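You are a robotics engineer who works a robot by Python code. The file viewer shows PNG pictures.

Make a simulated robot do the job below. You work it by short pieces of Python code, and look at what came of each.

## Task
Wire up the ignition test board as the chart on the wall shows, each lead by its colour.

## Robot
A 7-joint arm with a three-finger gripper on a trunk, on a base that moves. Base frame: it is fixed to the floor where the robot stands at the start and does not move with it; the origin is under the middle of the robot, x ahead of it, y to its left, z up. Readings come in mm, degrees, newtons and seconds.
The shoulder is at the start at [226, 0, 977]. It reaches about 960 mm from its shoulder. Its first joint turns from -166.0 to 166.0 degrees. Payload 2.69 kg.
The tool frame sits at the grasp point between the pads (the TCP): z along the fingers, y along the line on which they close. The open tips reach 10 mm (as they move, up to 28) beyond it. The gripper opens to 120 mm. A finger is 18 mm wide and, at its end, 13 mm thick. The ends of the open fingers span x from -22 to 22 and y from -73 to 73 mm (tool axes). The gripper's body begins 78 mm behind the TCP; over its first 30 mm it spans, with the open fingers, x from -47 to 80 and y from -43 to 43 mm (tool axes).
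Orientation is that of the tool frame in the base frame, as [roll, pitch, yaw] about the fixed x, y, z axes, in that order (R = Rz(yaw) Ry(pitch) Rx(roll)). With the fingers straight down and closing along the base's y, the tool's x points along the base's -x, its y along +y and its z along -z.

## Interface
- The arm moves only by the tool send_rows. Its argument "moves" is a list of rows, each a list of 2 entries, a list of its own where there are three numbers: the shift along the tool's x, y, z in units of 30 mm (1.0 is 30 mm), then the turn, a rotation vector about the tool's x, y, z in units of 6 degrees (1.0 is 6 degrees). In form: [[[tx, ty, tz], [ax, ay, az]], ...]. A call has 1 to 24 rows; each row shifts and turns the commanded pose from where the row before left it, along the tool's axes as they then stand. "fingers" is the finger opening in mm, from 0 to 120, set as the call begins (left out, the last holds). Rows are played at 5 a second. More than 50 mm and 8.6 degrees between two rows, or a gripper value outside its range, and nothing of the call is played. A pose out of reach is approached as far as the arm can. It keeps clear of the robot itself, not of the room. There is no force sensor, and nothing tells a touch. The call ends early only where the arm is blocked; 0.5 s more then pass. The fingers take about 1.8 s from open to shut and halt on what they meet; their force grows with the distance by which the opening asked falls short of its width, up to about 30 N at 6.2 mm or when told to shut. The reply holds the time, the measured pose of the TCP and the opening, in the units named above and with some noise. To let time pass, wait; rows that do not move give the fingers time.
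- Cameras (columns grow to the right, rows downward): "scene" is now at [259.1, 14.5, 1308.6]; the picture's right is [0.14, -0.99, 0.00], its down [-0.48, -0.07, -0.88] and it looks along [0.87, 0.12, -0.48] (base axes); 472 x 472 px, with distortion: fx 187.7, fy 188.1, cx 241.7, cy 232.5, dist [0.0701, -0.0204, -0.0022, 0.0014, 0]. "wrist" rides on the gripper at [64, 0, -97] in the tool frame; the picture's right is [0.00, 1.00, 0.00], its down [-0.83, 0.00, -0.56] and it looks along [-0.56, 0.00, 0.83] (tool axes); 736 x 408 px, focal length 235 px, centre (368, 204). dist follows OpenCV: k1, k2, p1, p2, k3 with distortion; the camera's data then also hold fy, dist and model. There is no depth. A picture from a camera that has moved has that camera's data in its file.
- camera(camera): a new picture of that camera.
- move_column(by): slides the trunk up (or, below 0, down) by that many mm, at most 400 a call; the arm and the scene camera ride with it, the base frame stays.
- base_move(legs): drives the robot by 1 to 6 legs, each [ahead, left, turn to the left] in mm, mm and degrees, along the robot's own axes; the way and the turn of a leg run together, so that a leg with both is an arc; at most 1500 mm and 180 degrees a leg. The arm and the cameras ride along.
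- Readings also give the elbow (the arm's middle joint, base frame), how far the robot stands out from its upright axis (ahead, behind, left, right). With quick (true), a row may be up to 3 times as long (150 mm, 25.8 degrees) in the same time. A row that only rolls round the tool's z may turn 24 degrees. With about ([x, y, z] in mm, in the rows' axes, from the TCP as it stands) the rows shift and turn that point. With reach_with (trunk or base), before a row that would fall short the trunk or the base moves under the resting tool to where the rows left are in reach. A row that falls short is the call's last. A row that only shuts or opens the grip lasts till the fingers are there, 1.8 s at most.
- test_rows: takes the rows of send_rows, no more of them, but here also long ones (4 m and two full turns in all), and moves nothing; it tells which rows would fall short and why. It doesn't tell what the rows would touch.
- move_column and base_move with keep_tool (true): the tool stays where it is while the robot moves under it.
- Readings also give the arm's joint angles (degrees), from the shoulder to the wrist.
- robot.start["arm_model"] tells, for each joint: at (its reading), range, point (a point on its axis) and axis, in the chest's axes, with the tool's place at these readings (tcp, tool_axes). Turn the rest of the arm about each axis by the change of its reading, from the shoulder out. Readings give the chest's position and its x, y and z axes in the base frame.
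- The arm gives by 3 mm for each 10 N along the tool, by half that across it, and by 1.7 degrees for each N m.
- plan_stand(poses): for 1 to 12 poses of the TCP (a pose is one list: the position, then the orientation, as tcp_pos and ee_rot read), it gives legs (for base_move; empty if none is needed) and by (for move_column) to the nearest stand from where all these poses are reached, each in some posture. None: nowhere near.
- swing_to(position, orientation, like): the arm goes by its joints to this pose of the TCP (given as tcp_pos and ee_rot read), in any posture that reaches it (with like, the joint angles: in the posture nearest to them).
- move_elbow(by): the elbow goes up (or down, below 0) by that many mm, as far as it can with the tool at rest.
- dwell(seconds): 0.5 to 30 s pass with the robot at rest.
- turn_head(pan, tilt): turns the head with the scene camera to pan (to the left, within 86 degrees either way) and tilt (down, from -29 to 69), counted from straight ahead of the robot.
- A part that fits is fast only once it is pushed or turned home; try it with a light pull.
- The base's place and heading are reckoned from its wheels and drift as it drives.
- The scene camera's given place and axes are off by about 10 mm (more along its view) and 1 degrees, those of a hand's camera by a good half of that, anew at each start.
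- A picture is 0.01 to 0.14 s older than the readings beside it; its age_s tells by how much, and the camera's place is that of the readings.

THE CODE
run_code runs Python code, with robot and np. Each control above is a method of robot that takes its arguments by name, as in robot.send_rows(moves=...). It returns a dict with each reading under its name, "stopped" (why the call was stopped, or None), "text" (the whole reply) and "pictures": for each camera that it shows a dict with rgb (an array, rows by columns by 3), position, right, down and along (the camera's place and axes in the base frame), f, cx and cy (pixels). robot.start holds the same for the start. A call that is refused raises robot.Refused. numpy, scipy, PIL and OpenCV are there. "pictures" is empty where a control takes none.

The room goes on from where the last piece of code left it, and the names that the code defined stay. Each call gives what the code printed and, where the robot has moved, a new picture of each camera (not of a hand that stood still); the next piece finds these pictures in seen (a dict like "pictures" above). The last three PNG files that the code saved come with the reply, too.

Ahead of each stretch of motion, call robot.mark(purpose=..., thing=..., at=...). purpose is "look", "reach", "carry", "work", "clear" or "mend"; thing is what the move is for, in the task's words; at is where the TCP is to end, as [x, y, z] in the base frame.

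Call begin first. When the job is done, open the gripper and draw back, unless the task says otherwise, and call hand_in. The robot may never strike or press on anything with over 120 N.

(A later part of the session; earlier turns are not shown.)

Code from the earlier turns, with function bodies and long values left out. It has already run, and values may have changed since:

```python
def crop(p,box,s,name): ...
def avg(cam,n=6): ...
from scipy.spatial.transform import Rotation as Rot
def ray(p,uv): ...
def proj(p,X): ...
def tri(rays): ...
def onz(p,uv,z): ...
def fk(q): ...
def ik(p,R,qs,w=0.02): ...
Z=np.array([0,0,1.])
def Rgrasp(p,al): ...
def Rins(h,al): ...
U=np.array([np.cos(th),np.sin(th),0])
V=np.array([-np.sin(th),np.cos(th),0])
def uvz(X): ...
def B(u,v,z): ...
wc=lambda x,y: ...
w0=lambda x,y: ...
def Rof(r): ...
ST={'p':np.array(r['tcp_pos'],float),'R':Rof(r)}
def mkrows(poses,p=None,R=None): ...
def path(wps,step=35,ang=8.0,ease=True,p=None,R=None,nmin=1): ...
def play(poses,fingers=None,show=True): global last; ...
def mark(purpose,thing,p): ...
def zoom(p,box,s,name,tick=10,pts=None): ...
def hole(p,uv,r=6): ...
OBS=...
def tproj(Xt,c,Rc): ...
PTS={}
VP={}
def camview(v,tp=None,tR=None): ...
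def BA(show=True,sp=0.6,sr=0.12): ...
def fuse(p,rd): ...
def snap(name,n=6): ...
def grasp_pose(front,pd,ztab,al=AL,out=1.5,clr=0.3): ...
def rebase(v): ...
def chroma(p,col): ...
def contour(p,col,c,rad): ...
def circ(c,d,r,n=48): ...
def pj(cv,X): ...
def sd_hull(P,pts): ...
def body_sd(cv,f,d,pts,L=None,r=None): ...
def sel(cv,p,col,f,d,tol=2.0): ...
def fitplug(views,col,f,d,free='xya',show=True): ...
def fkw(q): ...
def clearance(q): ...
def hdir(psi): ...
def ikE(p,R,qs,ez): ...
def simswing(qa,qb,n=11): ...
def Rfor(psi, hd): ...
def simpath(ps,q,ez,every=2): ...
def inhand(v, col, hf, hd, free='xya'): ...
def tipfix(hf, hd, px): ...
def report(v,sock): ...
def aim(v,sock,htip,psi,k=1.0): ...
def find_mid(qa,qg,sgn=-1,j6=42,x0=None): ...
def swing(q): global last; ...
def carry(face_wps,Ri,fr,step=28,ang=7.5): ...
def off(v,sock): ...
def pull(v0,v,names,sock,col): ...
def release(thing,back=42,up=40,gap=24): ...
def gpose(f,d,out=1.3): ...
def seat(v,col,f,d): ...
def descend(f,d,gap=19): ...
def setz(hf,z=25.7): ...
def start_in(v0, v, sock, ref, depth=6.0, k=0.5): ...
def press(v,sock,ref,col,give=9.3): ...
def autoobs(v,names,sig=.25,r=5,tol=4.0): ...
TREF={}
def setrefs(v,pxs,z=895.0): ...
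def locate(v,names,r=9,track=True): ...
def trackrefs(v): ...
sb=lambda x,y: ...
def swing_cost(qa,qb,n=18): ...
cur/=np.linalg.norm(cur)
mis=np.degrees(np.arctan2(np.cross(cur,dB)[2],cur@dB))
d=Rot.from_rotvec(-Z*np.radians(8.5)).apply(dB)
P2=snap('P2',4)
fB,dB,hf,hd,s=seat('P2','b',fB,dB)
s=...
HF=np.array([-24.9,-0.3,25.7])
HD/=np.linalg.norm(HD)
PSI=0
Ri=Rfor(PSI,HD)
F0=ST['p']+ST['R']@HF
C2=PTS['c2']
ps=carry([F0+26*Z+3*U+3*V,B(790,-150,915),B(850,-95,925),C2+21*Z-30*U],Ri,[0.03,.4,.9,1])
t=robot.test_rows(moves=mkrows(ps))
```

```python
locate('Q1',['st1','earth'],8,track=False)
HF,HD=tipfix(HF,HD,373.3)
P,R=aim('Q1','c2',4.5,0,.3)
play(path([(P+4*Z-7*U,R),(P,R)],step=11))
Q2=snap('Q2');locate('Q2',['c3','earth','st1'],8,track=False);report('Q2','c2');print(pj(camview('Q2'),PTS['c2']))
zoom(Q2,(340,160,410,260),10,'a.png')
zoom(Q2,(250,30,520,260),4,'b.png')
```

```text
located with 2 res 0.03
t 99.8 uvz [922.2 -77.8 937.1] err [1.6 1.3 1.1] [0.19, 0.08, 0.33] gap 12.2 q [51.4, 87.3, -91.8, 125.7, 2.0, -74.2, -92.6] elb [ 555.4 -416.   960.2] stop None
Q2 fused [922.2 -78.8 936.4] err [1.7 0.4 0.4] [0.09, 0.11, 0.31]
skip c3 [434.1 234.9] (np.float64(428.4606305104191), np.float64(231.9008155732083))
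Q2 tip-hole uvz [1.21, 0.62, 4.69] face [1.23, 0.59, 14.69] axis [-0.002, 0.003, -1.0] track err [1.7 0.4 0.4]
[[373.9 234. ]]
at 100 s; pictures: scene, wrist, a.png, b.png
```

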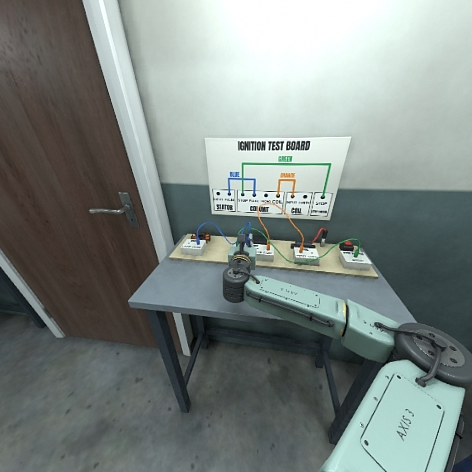

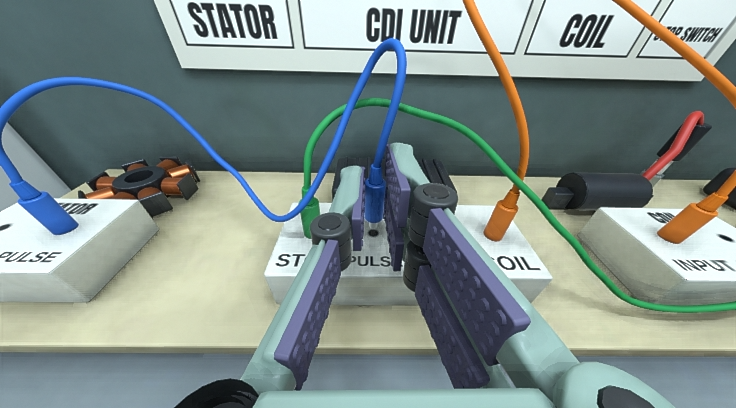

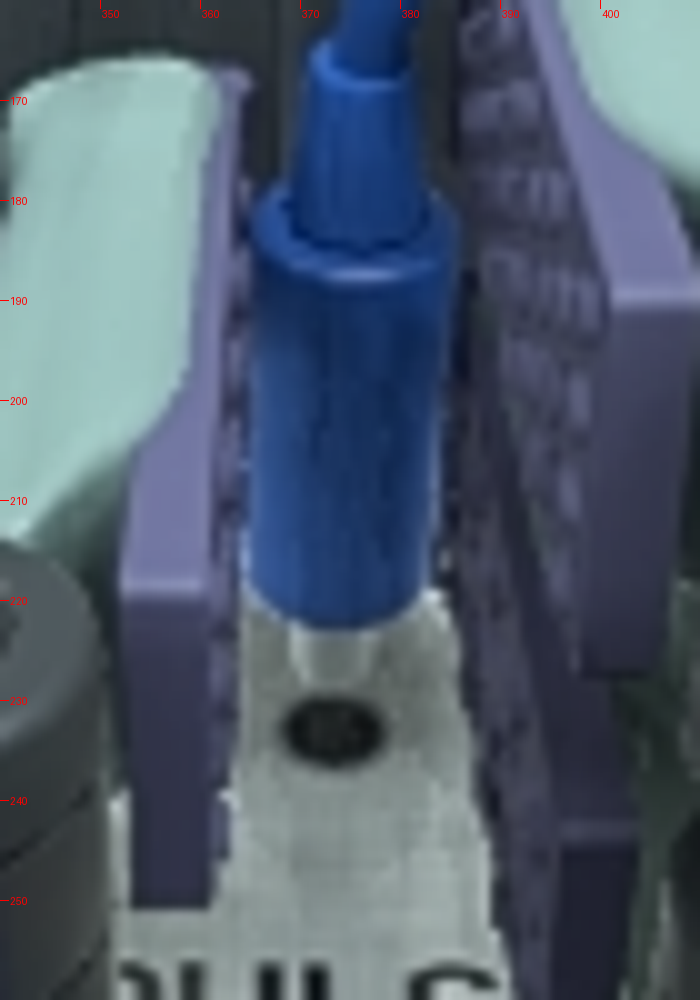

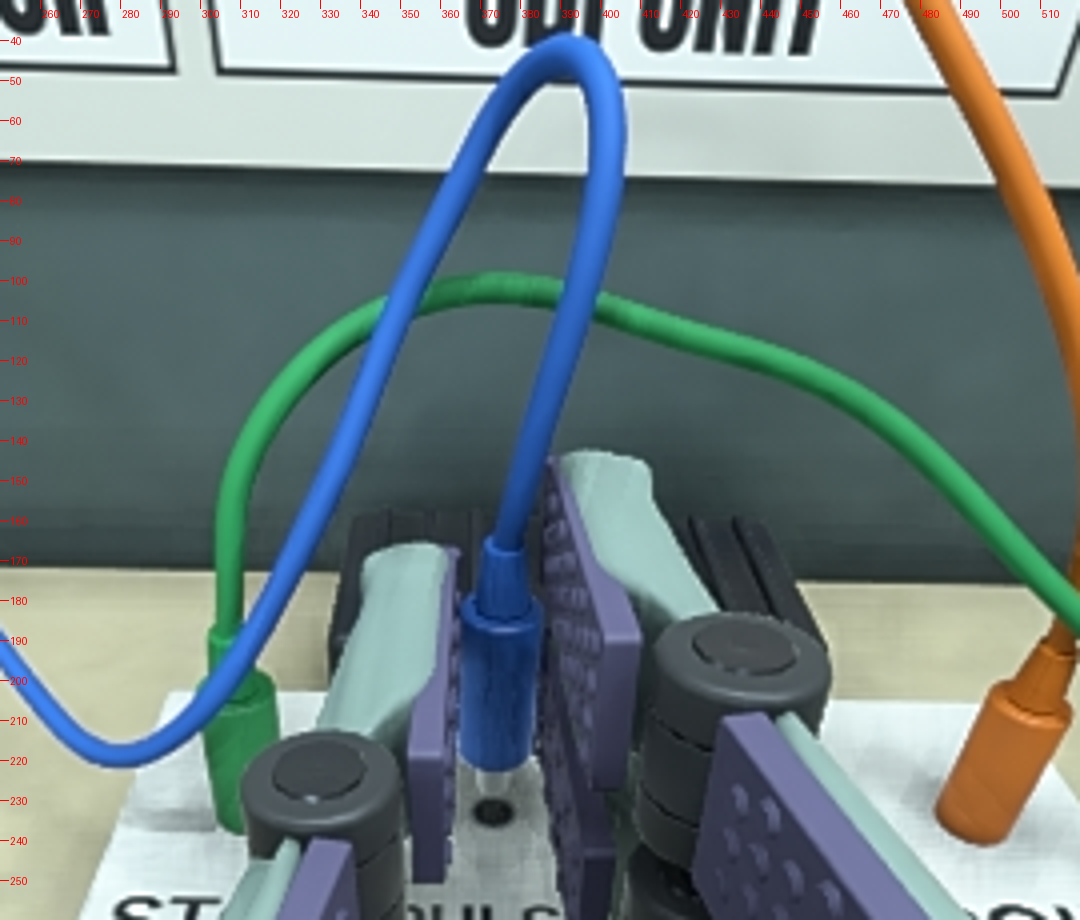

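```python
OBS['Q2']={'c2':(373.4,233.2,.2)};locate('Q2',[],track=False)
HF=np.array([-24.75,HF[1],25.7]);HF,HD=tipfix(HF,HD,373.0);report('Q2','c2')
setrefs('Q2',[(523,263),(286,260),(40,257)],894.8);EXTRA={'e0':('Q2',onz(camview('Q2'),(372,261),894.8))}
if np.hypot(*off('Q2','c2')[:2])<1.8:
    mark('work','blue lead, right plug, into CDI UNIT PULSE',ST['p']-15*Z)
    if start_in('Q2','Q3','c2',[],k=0.7): press('Q4','c2',[],'b')
```

```text
located with 1 res 0.03
Q2 tip-hole uvz [0.83, 0.51, 4.47] face [0.85, 0.43, 14.47] axis [-0.002, 0.008, -1.0] track err [1.3 0.1 0. ]
t 100.9 uvz [920.8 -79.8 928. ] err [ 0.6 -0.2  2.5] [0.28, -0.31, 0.53] gap 12.2 q [51.7, 86.4, -93.1, 125.7, -0.2, -73.8, -91.8] elb [ 555.3 -420.6  950.1] stop None
Q3 fused [921.2 -79.7 928. ] err [ 1.1 -0.   2.5] [0.14, -0.4, 0.5]
located with 4 res 0.04
Q3 tip-hole uvz [0.63, -0.16, -3.55] face [0.56, -0.26, 6.45] axis [0.007, 0.01, -1.0] track err [ 1.2 -0.2  2.2]
t 101.9 uvz [920.6 -80.2 920.2] err [ 0.4 -0.5  8. ] [0.19, -1.26, 0.34] gap 12.2 q [51.6, 85.6, -95.0, 125.5, -3.0, -73.9, -90.6] elb [ 553.4 -417.7  949.3] stop None
Q4 fused [920.7 -79.9 920.7] err [ 0.6 -0.3  8.5] [0.08, -1.32, 0.34]
located with 3 res 0.04
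in hand Q4 [-23.89, -0.72, 25.63] [-0.995, -0.045, 0.086] tip px [[372.19, 225.47]]
Q4 tip-hole uvz [0.43, -0.07, -10.07] face [0.2, -0.16, -0.07] axis [0.023, 0.009, -1.0] track err [ 0.4 -0.   8.7]
hole px [[373.3 216.2]]
at 102 s; pictures: scene, wrist, a.png, b.png
```

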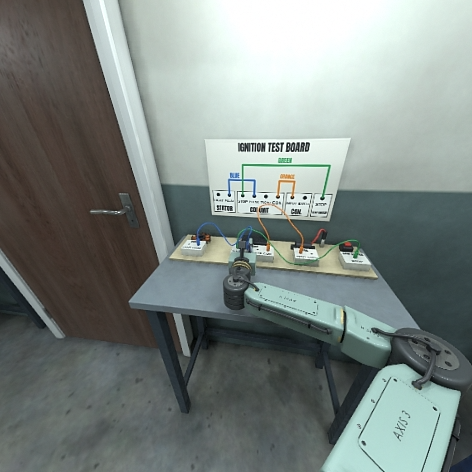

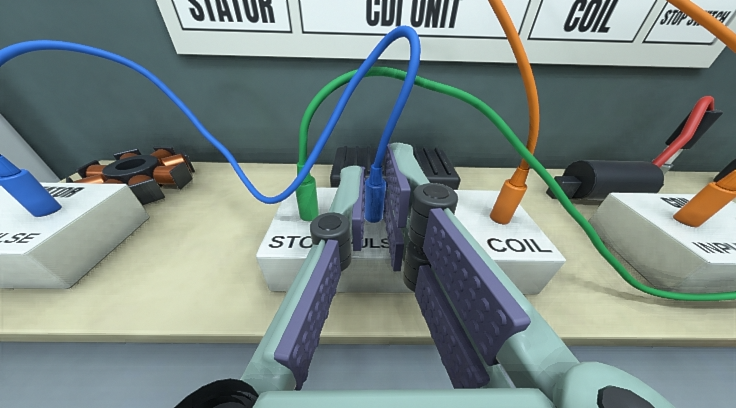

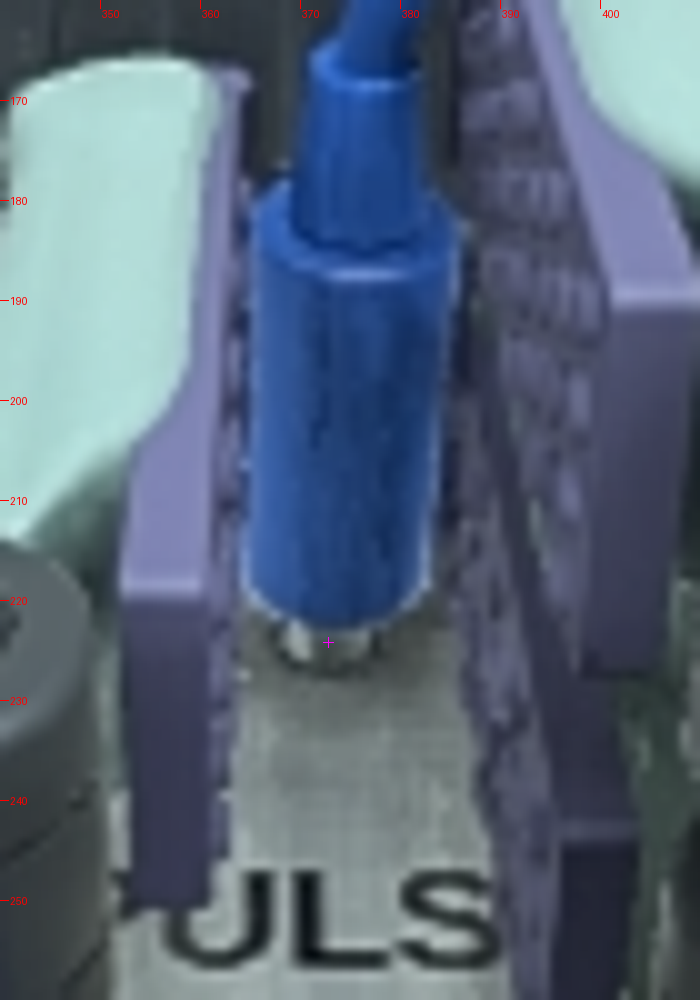

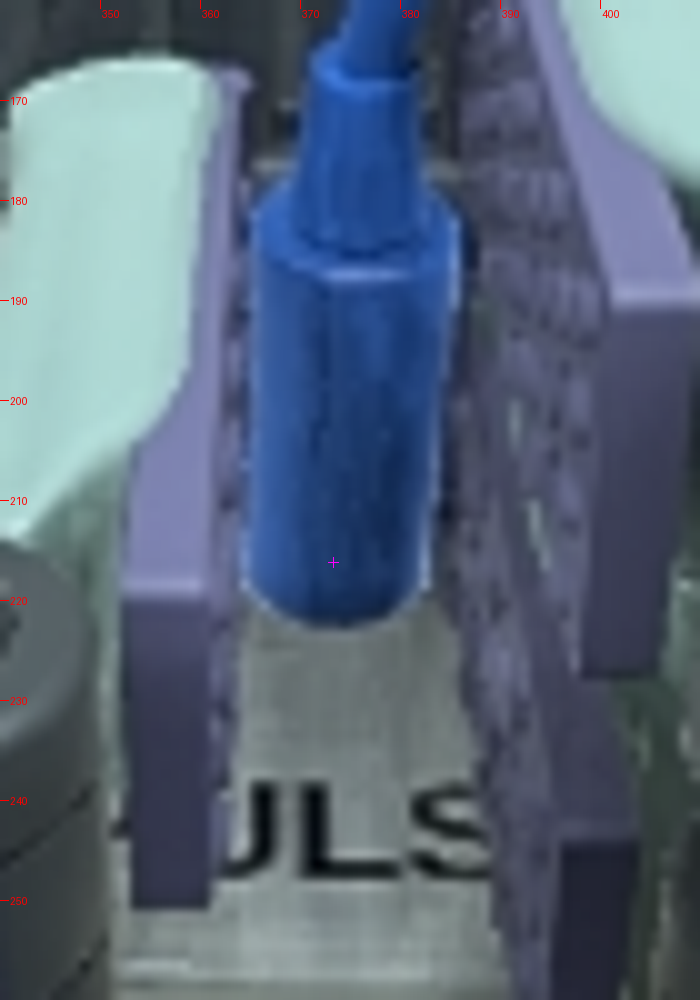

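```python
rise=pull('Q4','Q5',[],'c2','b');print('rise',rise,pj(camview('Q5'),PTS['c2']))
if rise<0.6:
    pb=ST['p']-85*U+70*Z
    mark('clear','blue lead, right plug',pb)
    play([(ST['p']-1.5*Z,ST['R'])],fingers=24)
    p0=ST['p'].copy()
    play(path([(p0-30*U+4*Z,None),(p0-58*U+18*Z,None)],step=18))
    T1=snap('T1');locate('T1',['st1','earth'],8,track=False)
    zoom(T1,(270,140,500,260),6,'a.png',pts=pj(camview('T1'),np.r_[circ(PTS['c2'],Z,6,8),circ(PTS['c1'],Z,6,8),circ(PTS['c4'],Z,6,8)]))
```

```text
t 102.7 uvz [920.8 -79.  921.2] err [ 0.7  0.7 -2.1] [0.16, 0.07, 0.13] gap 12.2 q [51.4, 86.3, -94.1, 125.6, -0.5, -74.3, -91.3] elb [ 555.4 -419.4  952.8] stop None
Q5 fused [921.2 -79.4 921.4] err [ 1.1  0.2 -1.9] [0.02, 0.11, 0.18]
located with 3 res 0.03
in hand Q5 [-24.07, -0.63, 25.64] [-0.996, -0.037, 0.086] tip px [[372.44, 225.67]]
Q5 tip-hole uvz [0.25, -0.04, -10.08] face [0.27, -0.11, -0.08] axis [-0.002, 0.007, -1.0] track err [ 1.2  0.1 -1.8]
rise -0.006796495963499183 [[373.4 216.3]]
t 103.5 uvz [919.9 -78.8 921.8] err [-0.2  0.8  0. ] [0.14, 0.17, 0.23] gap 23.7 q [51.4, 86.3, -94.1, 125.6, -0.4, -74.3, -91.3] elb [ 555.4 -419.4  952.8] stop None
t 104.9 uvz [862.2 -78.9 940. ] err [0.1 0.8 0.2] [0.13, 0.17, 0.23] gap 23.7 q [54.6, 87.3, -92.3, 136.2, 1.8, -81.6, -92.2] elb [ 542.2 -427.2  961.6] stop None
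T1 fused [862.6 -79.9 940. ] err [ 0.5 -0.2  0.2] [-0.01, 0.23, 0.21]
located with 2 res 0.01
at 105 s; pictures: scene, wrist, a.png
```

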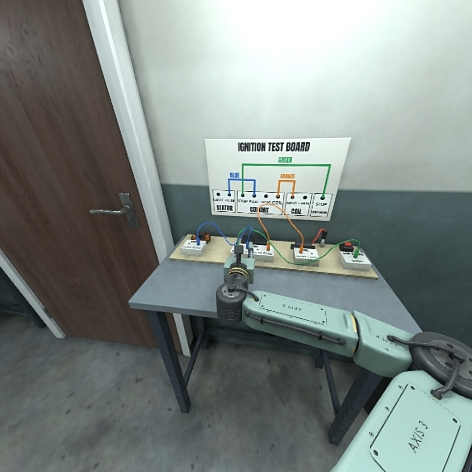

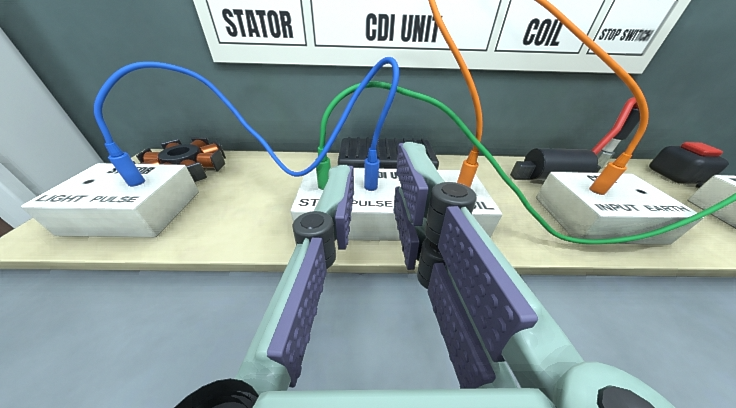

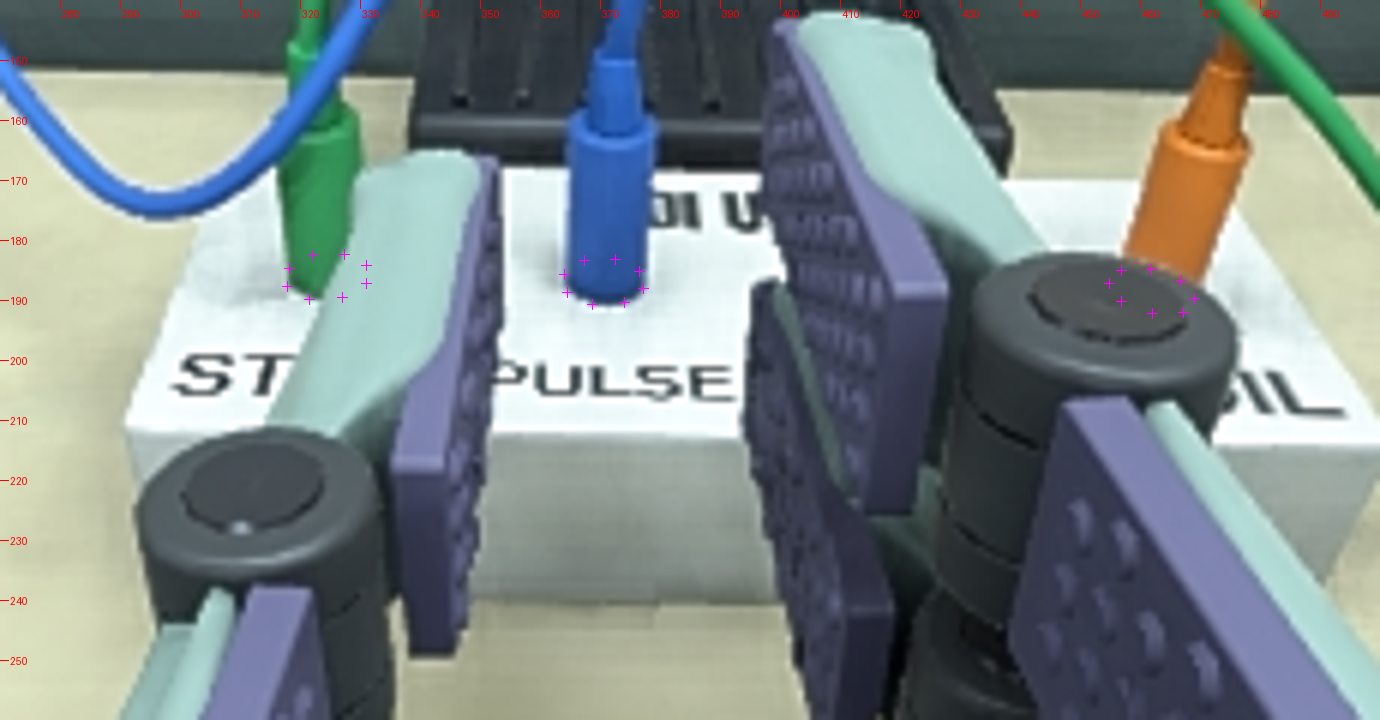

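```python
pe=B(800,-170,1030);Re=Rins(U,18)
ps=path([(ST['p']-25*U+25*Z-8*V,None),(pe,Re)],step=25)
t=robot.test_rows(moves=mkrows(ps));print(t['text'])
if t['text'].startswith('every row'):
    mark('clear','blue lead, right plug',pe)
    play(ps,fingers=120)
    T2=snap('T2');TREF.clear();locate('T2',['c3','earth'],4,track=False)
    cv=camview('T2');pts=np.concatenate([pj(cv,circ(PTS[n],Z,6,6)) for n in ['st2','c1','c2','c4','in','stop']])
    zoom(T2,(60,20,700,260),2,'a.png',tick=50)
    zoom(T2,(230,120,510,220),6,'b.png',pts=pts,tick=20)
    S=avg('scene');crop(S,(160,130,390,290),6,'c.png')
```

```text
every row is in reach
t 106.8 uvz [ 800.  -169.5 1030.2] err [-0.   0.5  0.2] [-0.09, 0.1, 0.21] gap 119.9 q [73.8, 94.1, -65.6, 142.3, 44.1, -76.2, -107.0] elb [ 435.  -490.5 1019.6] stop None
T2 fused [ 799.9 -169.7 1030.9] err [-0.1  0.3  0.9] [-0.19, 0.03, 0.32]
located with 2 res 0.1
at 107 s; pictures: scene, wrist, a.png, b.png, c.png
```

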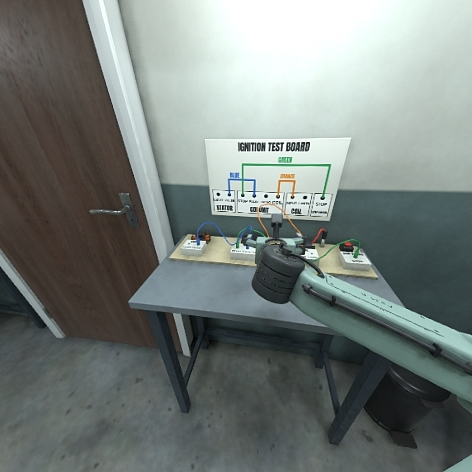

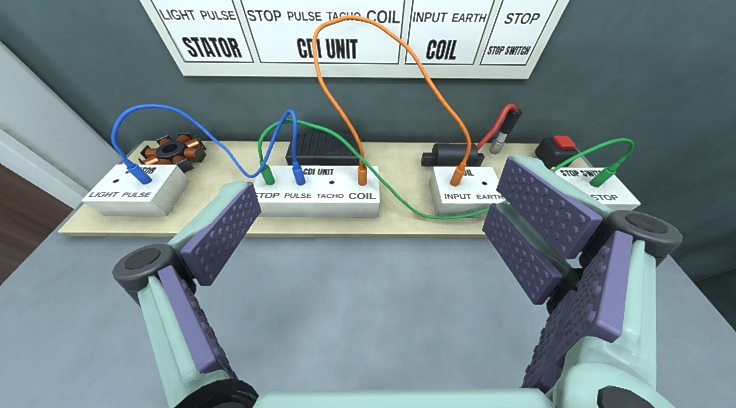

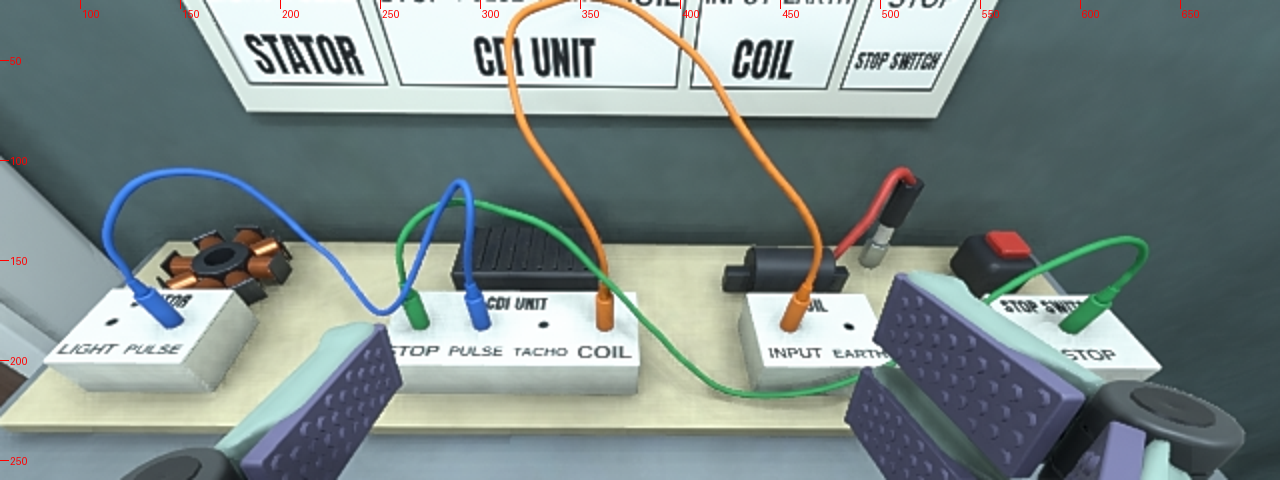

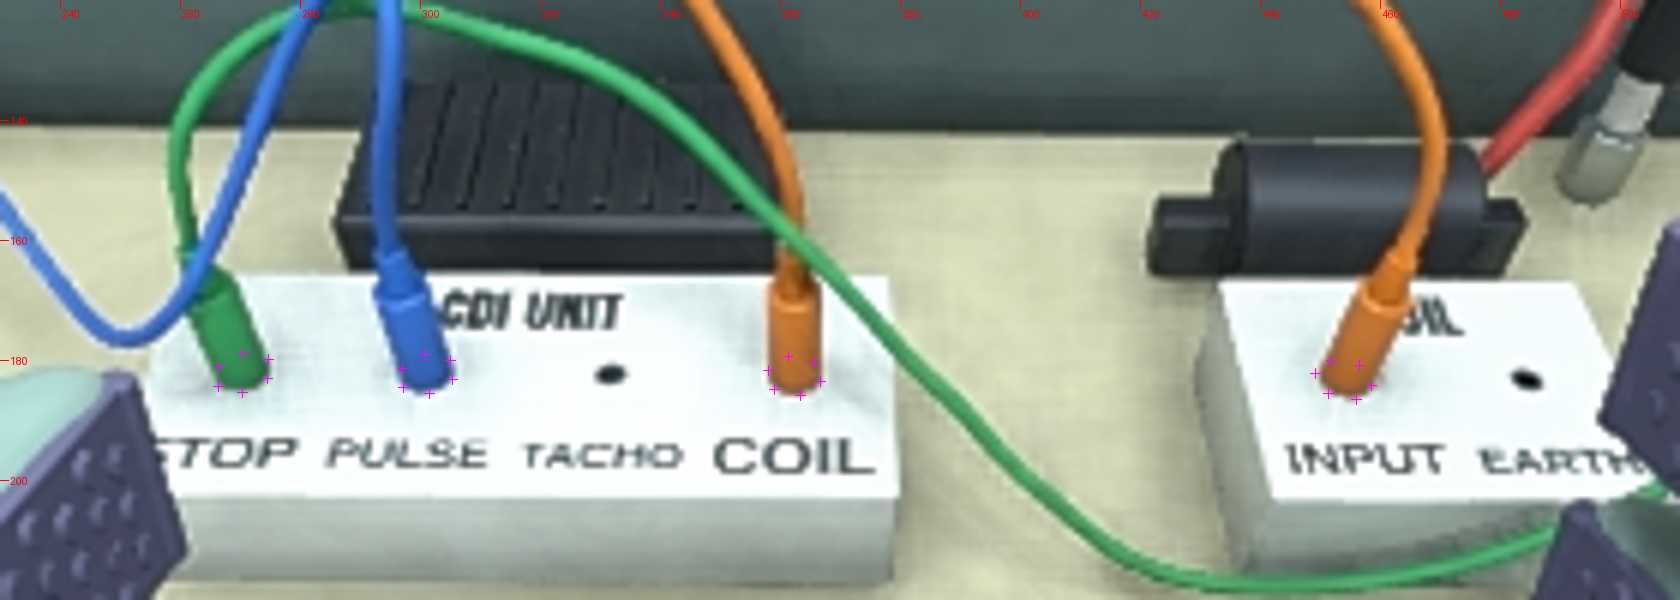

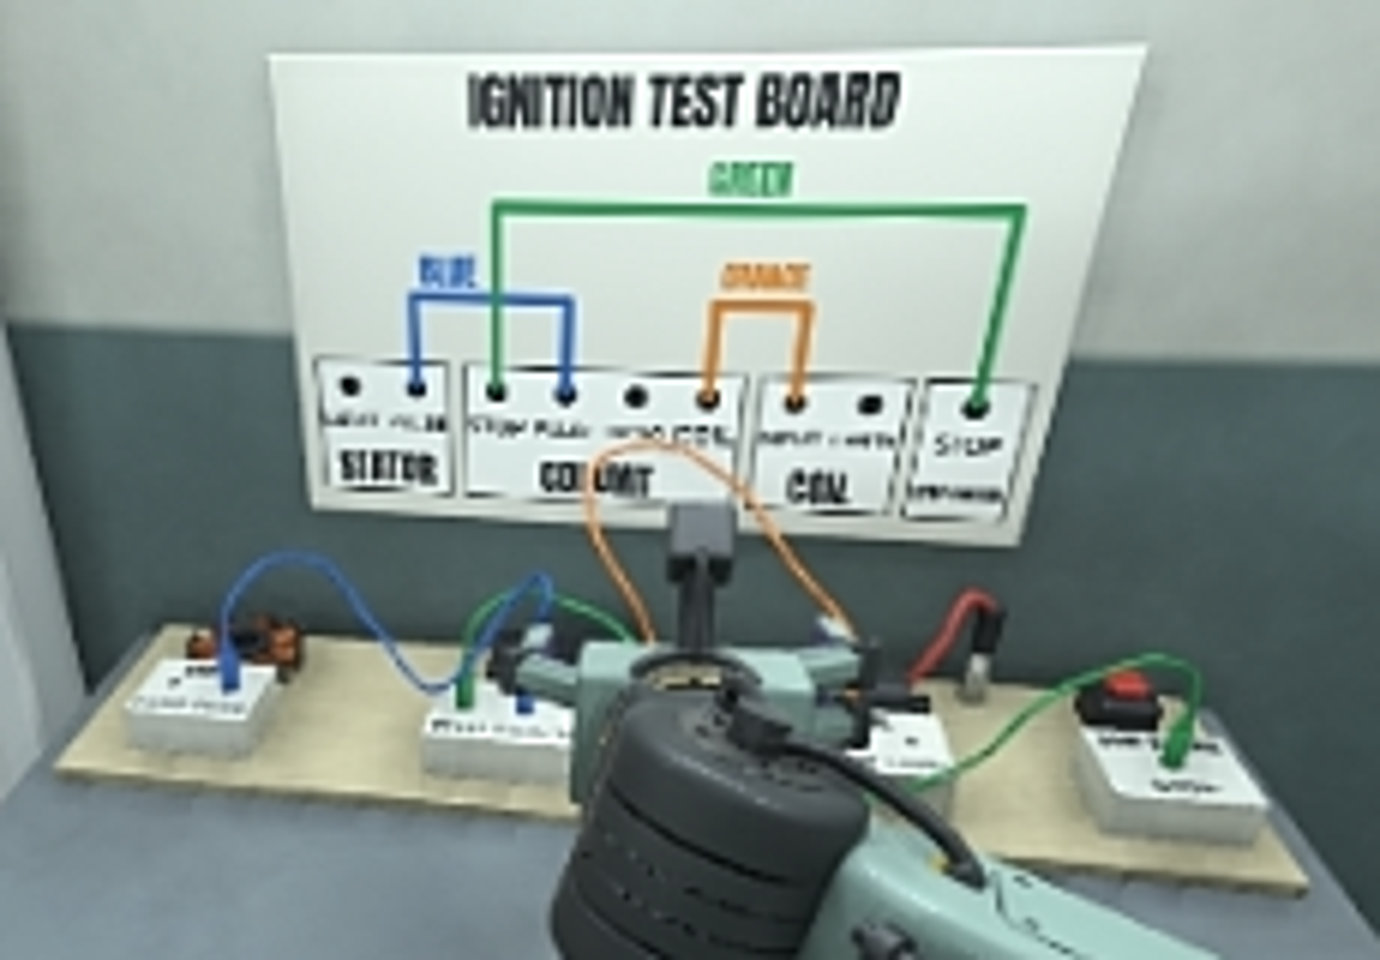

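Request:
hand_in()

```text
Handed in.
```

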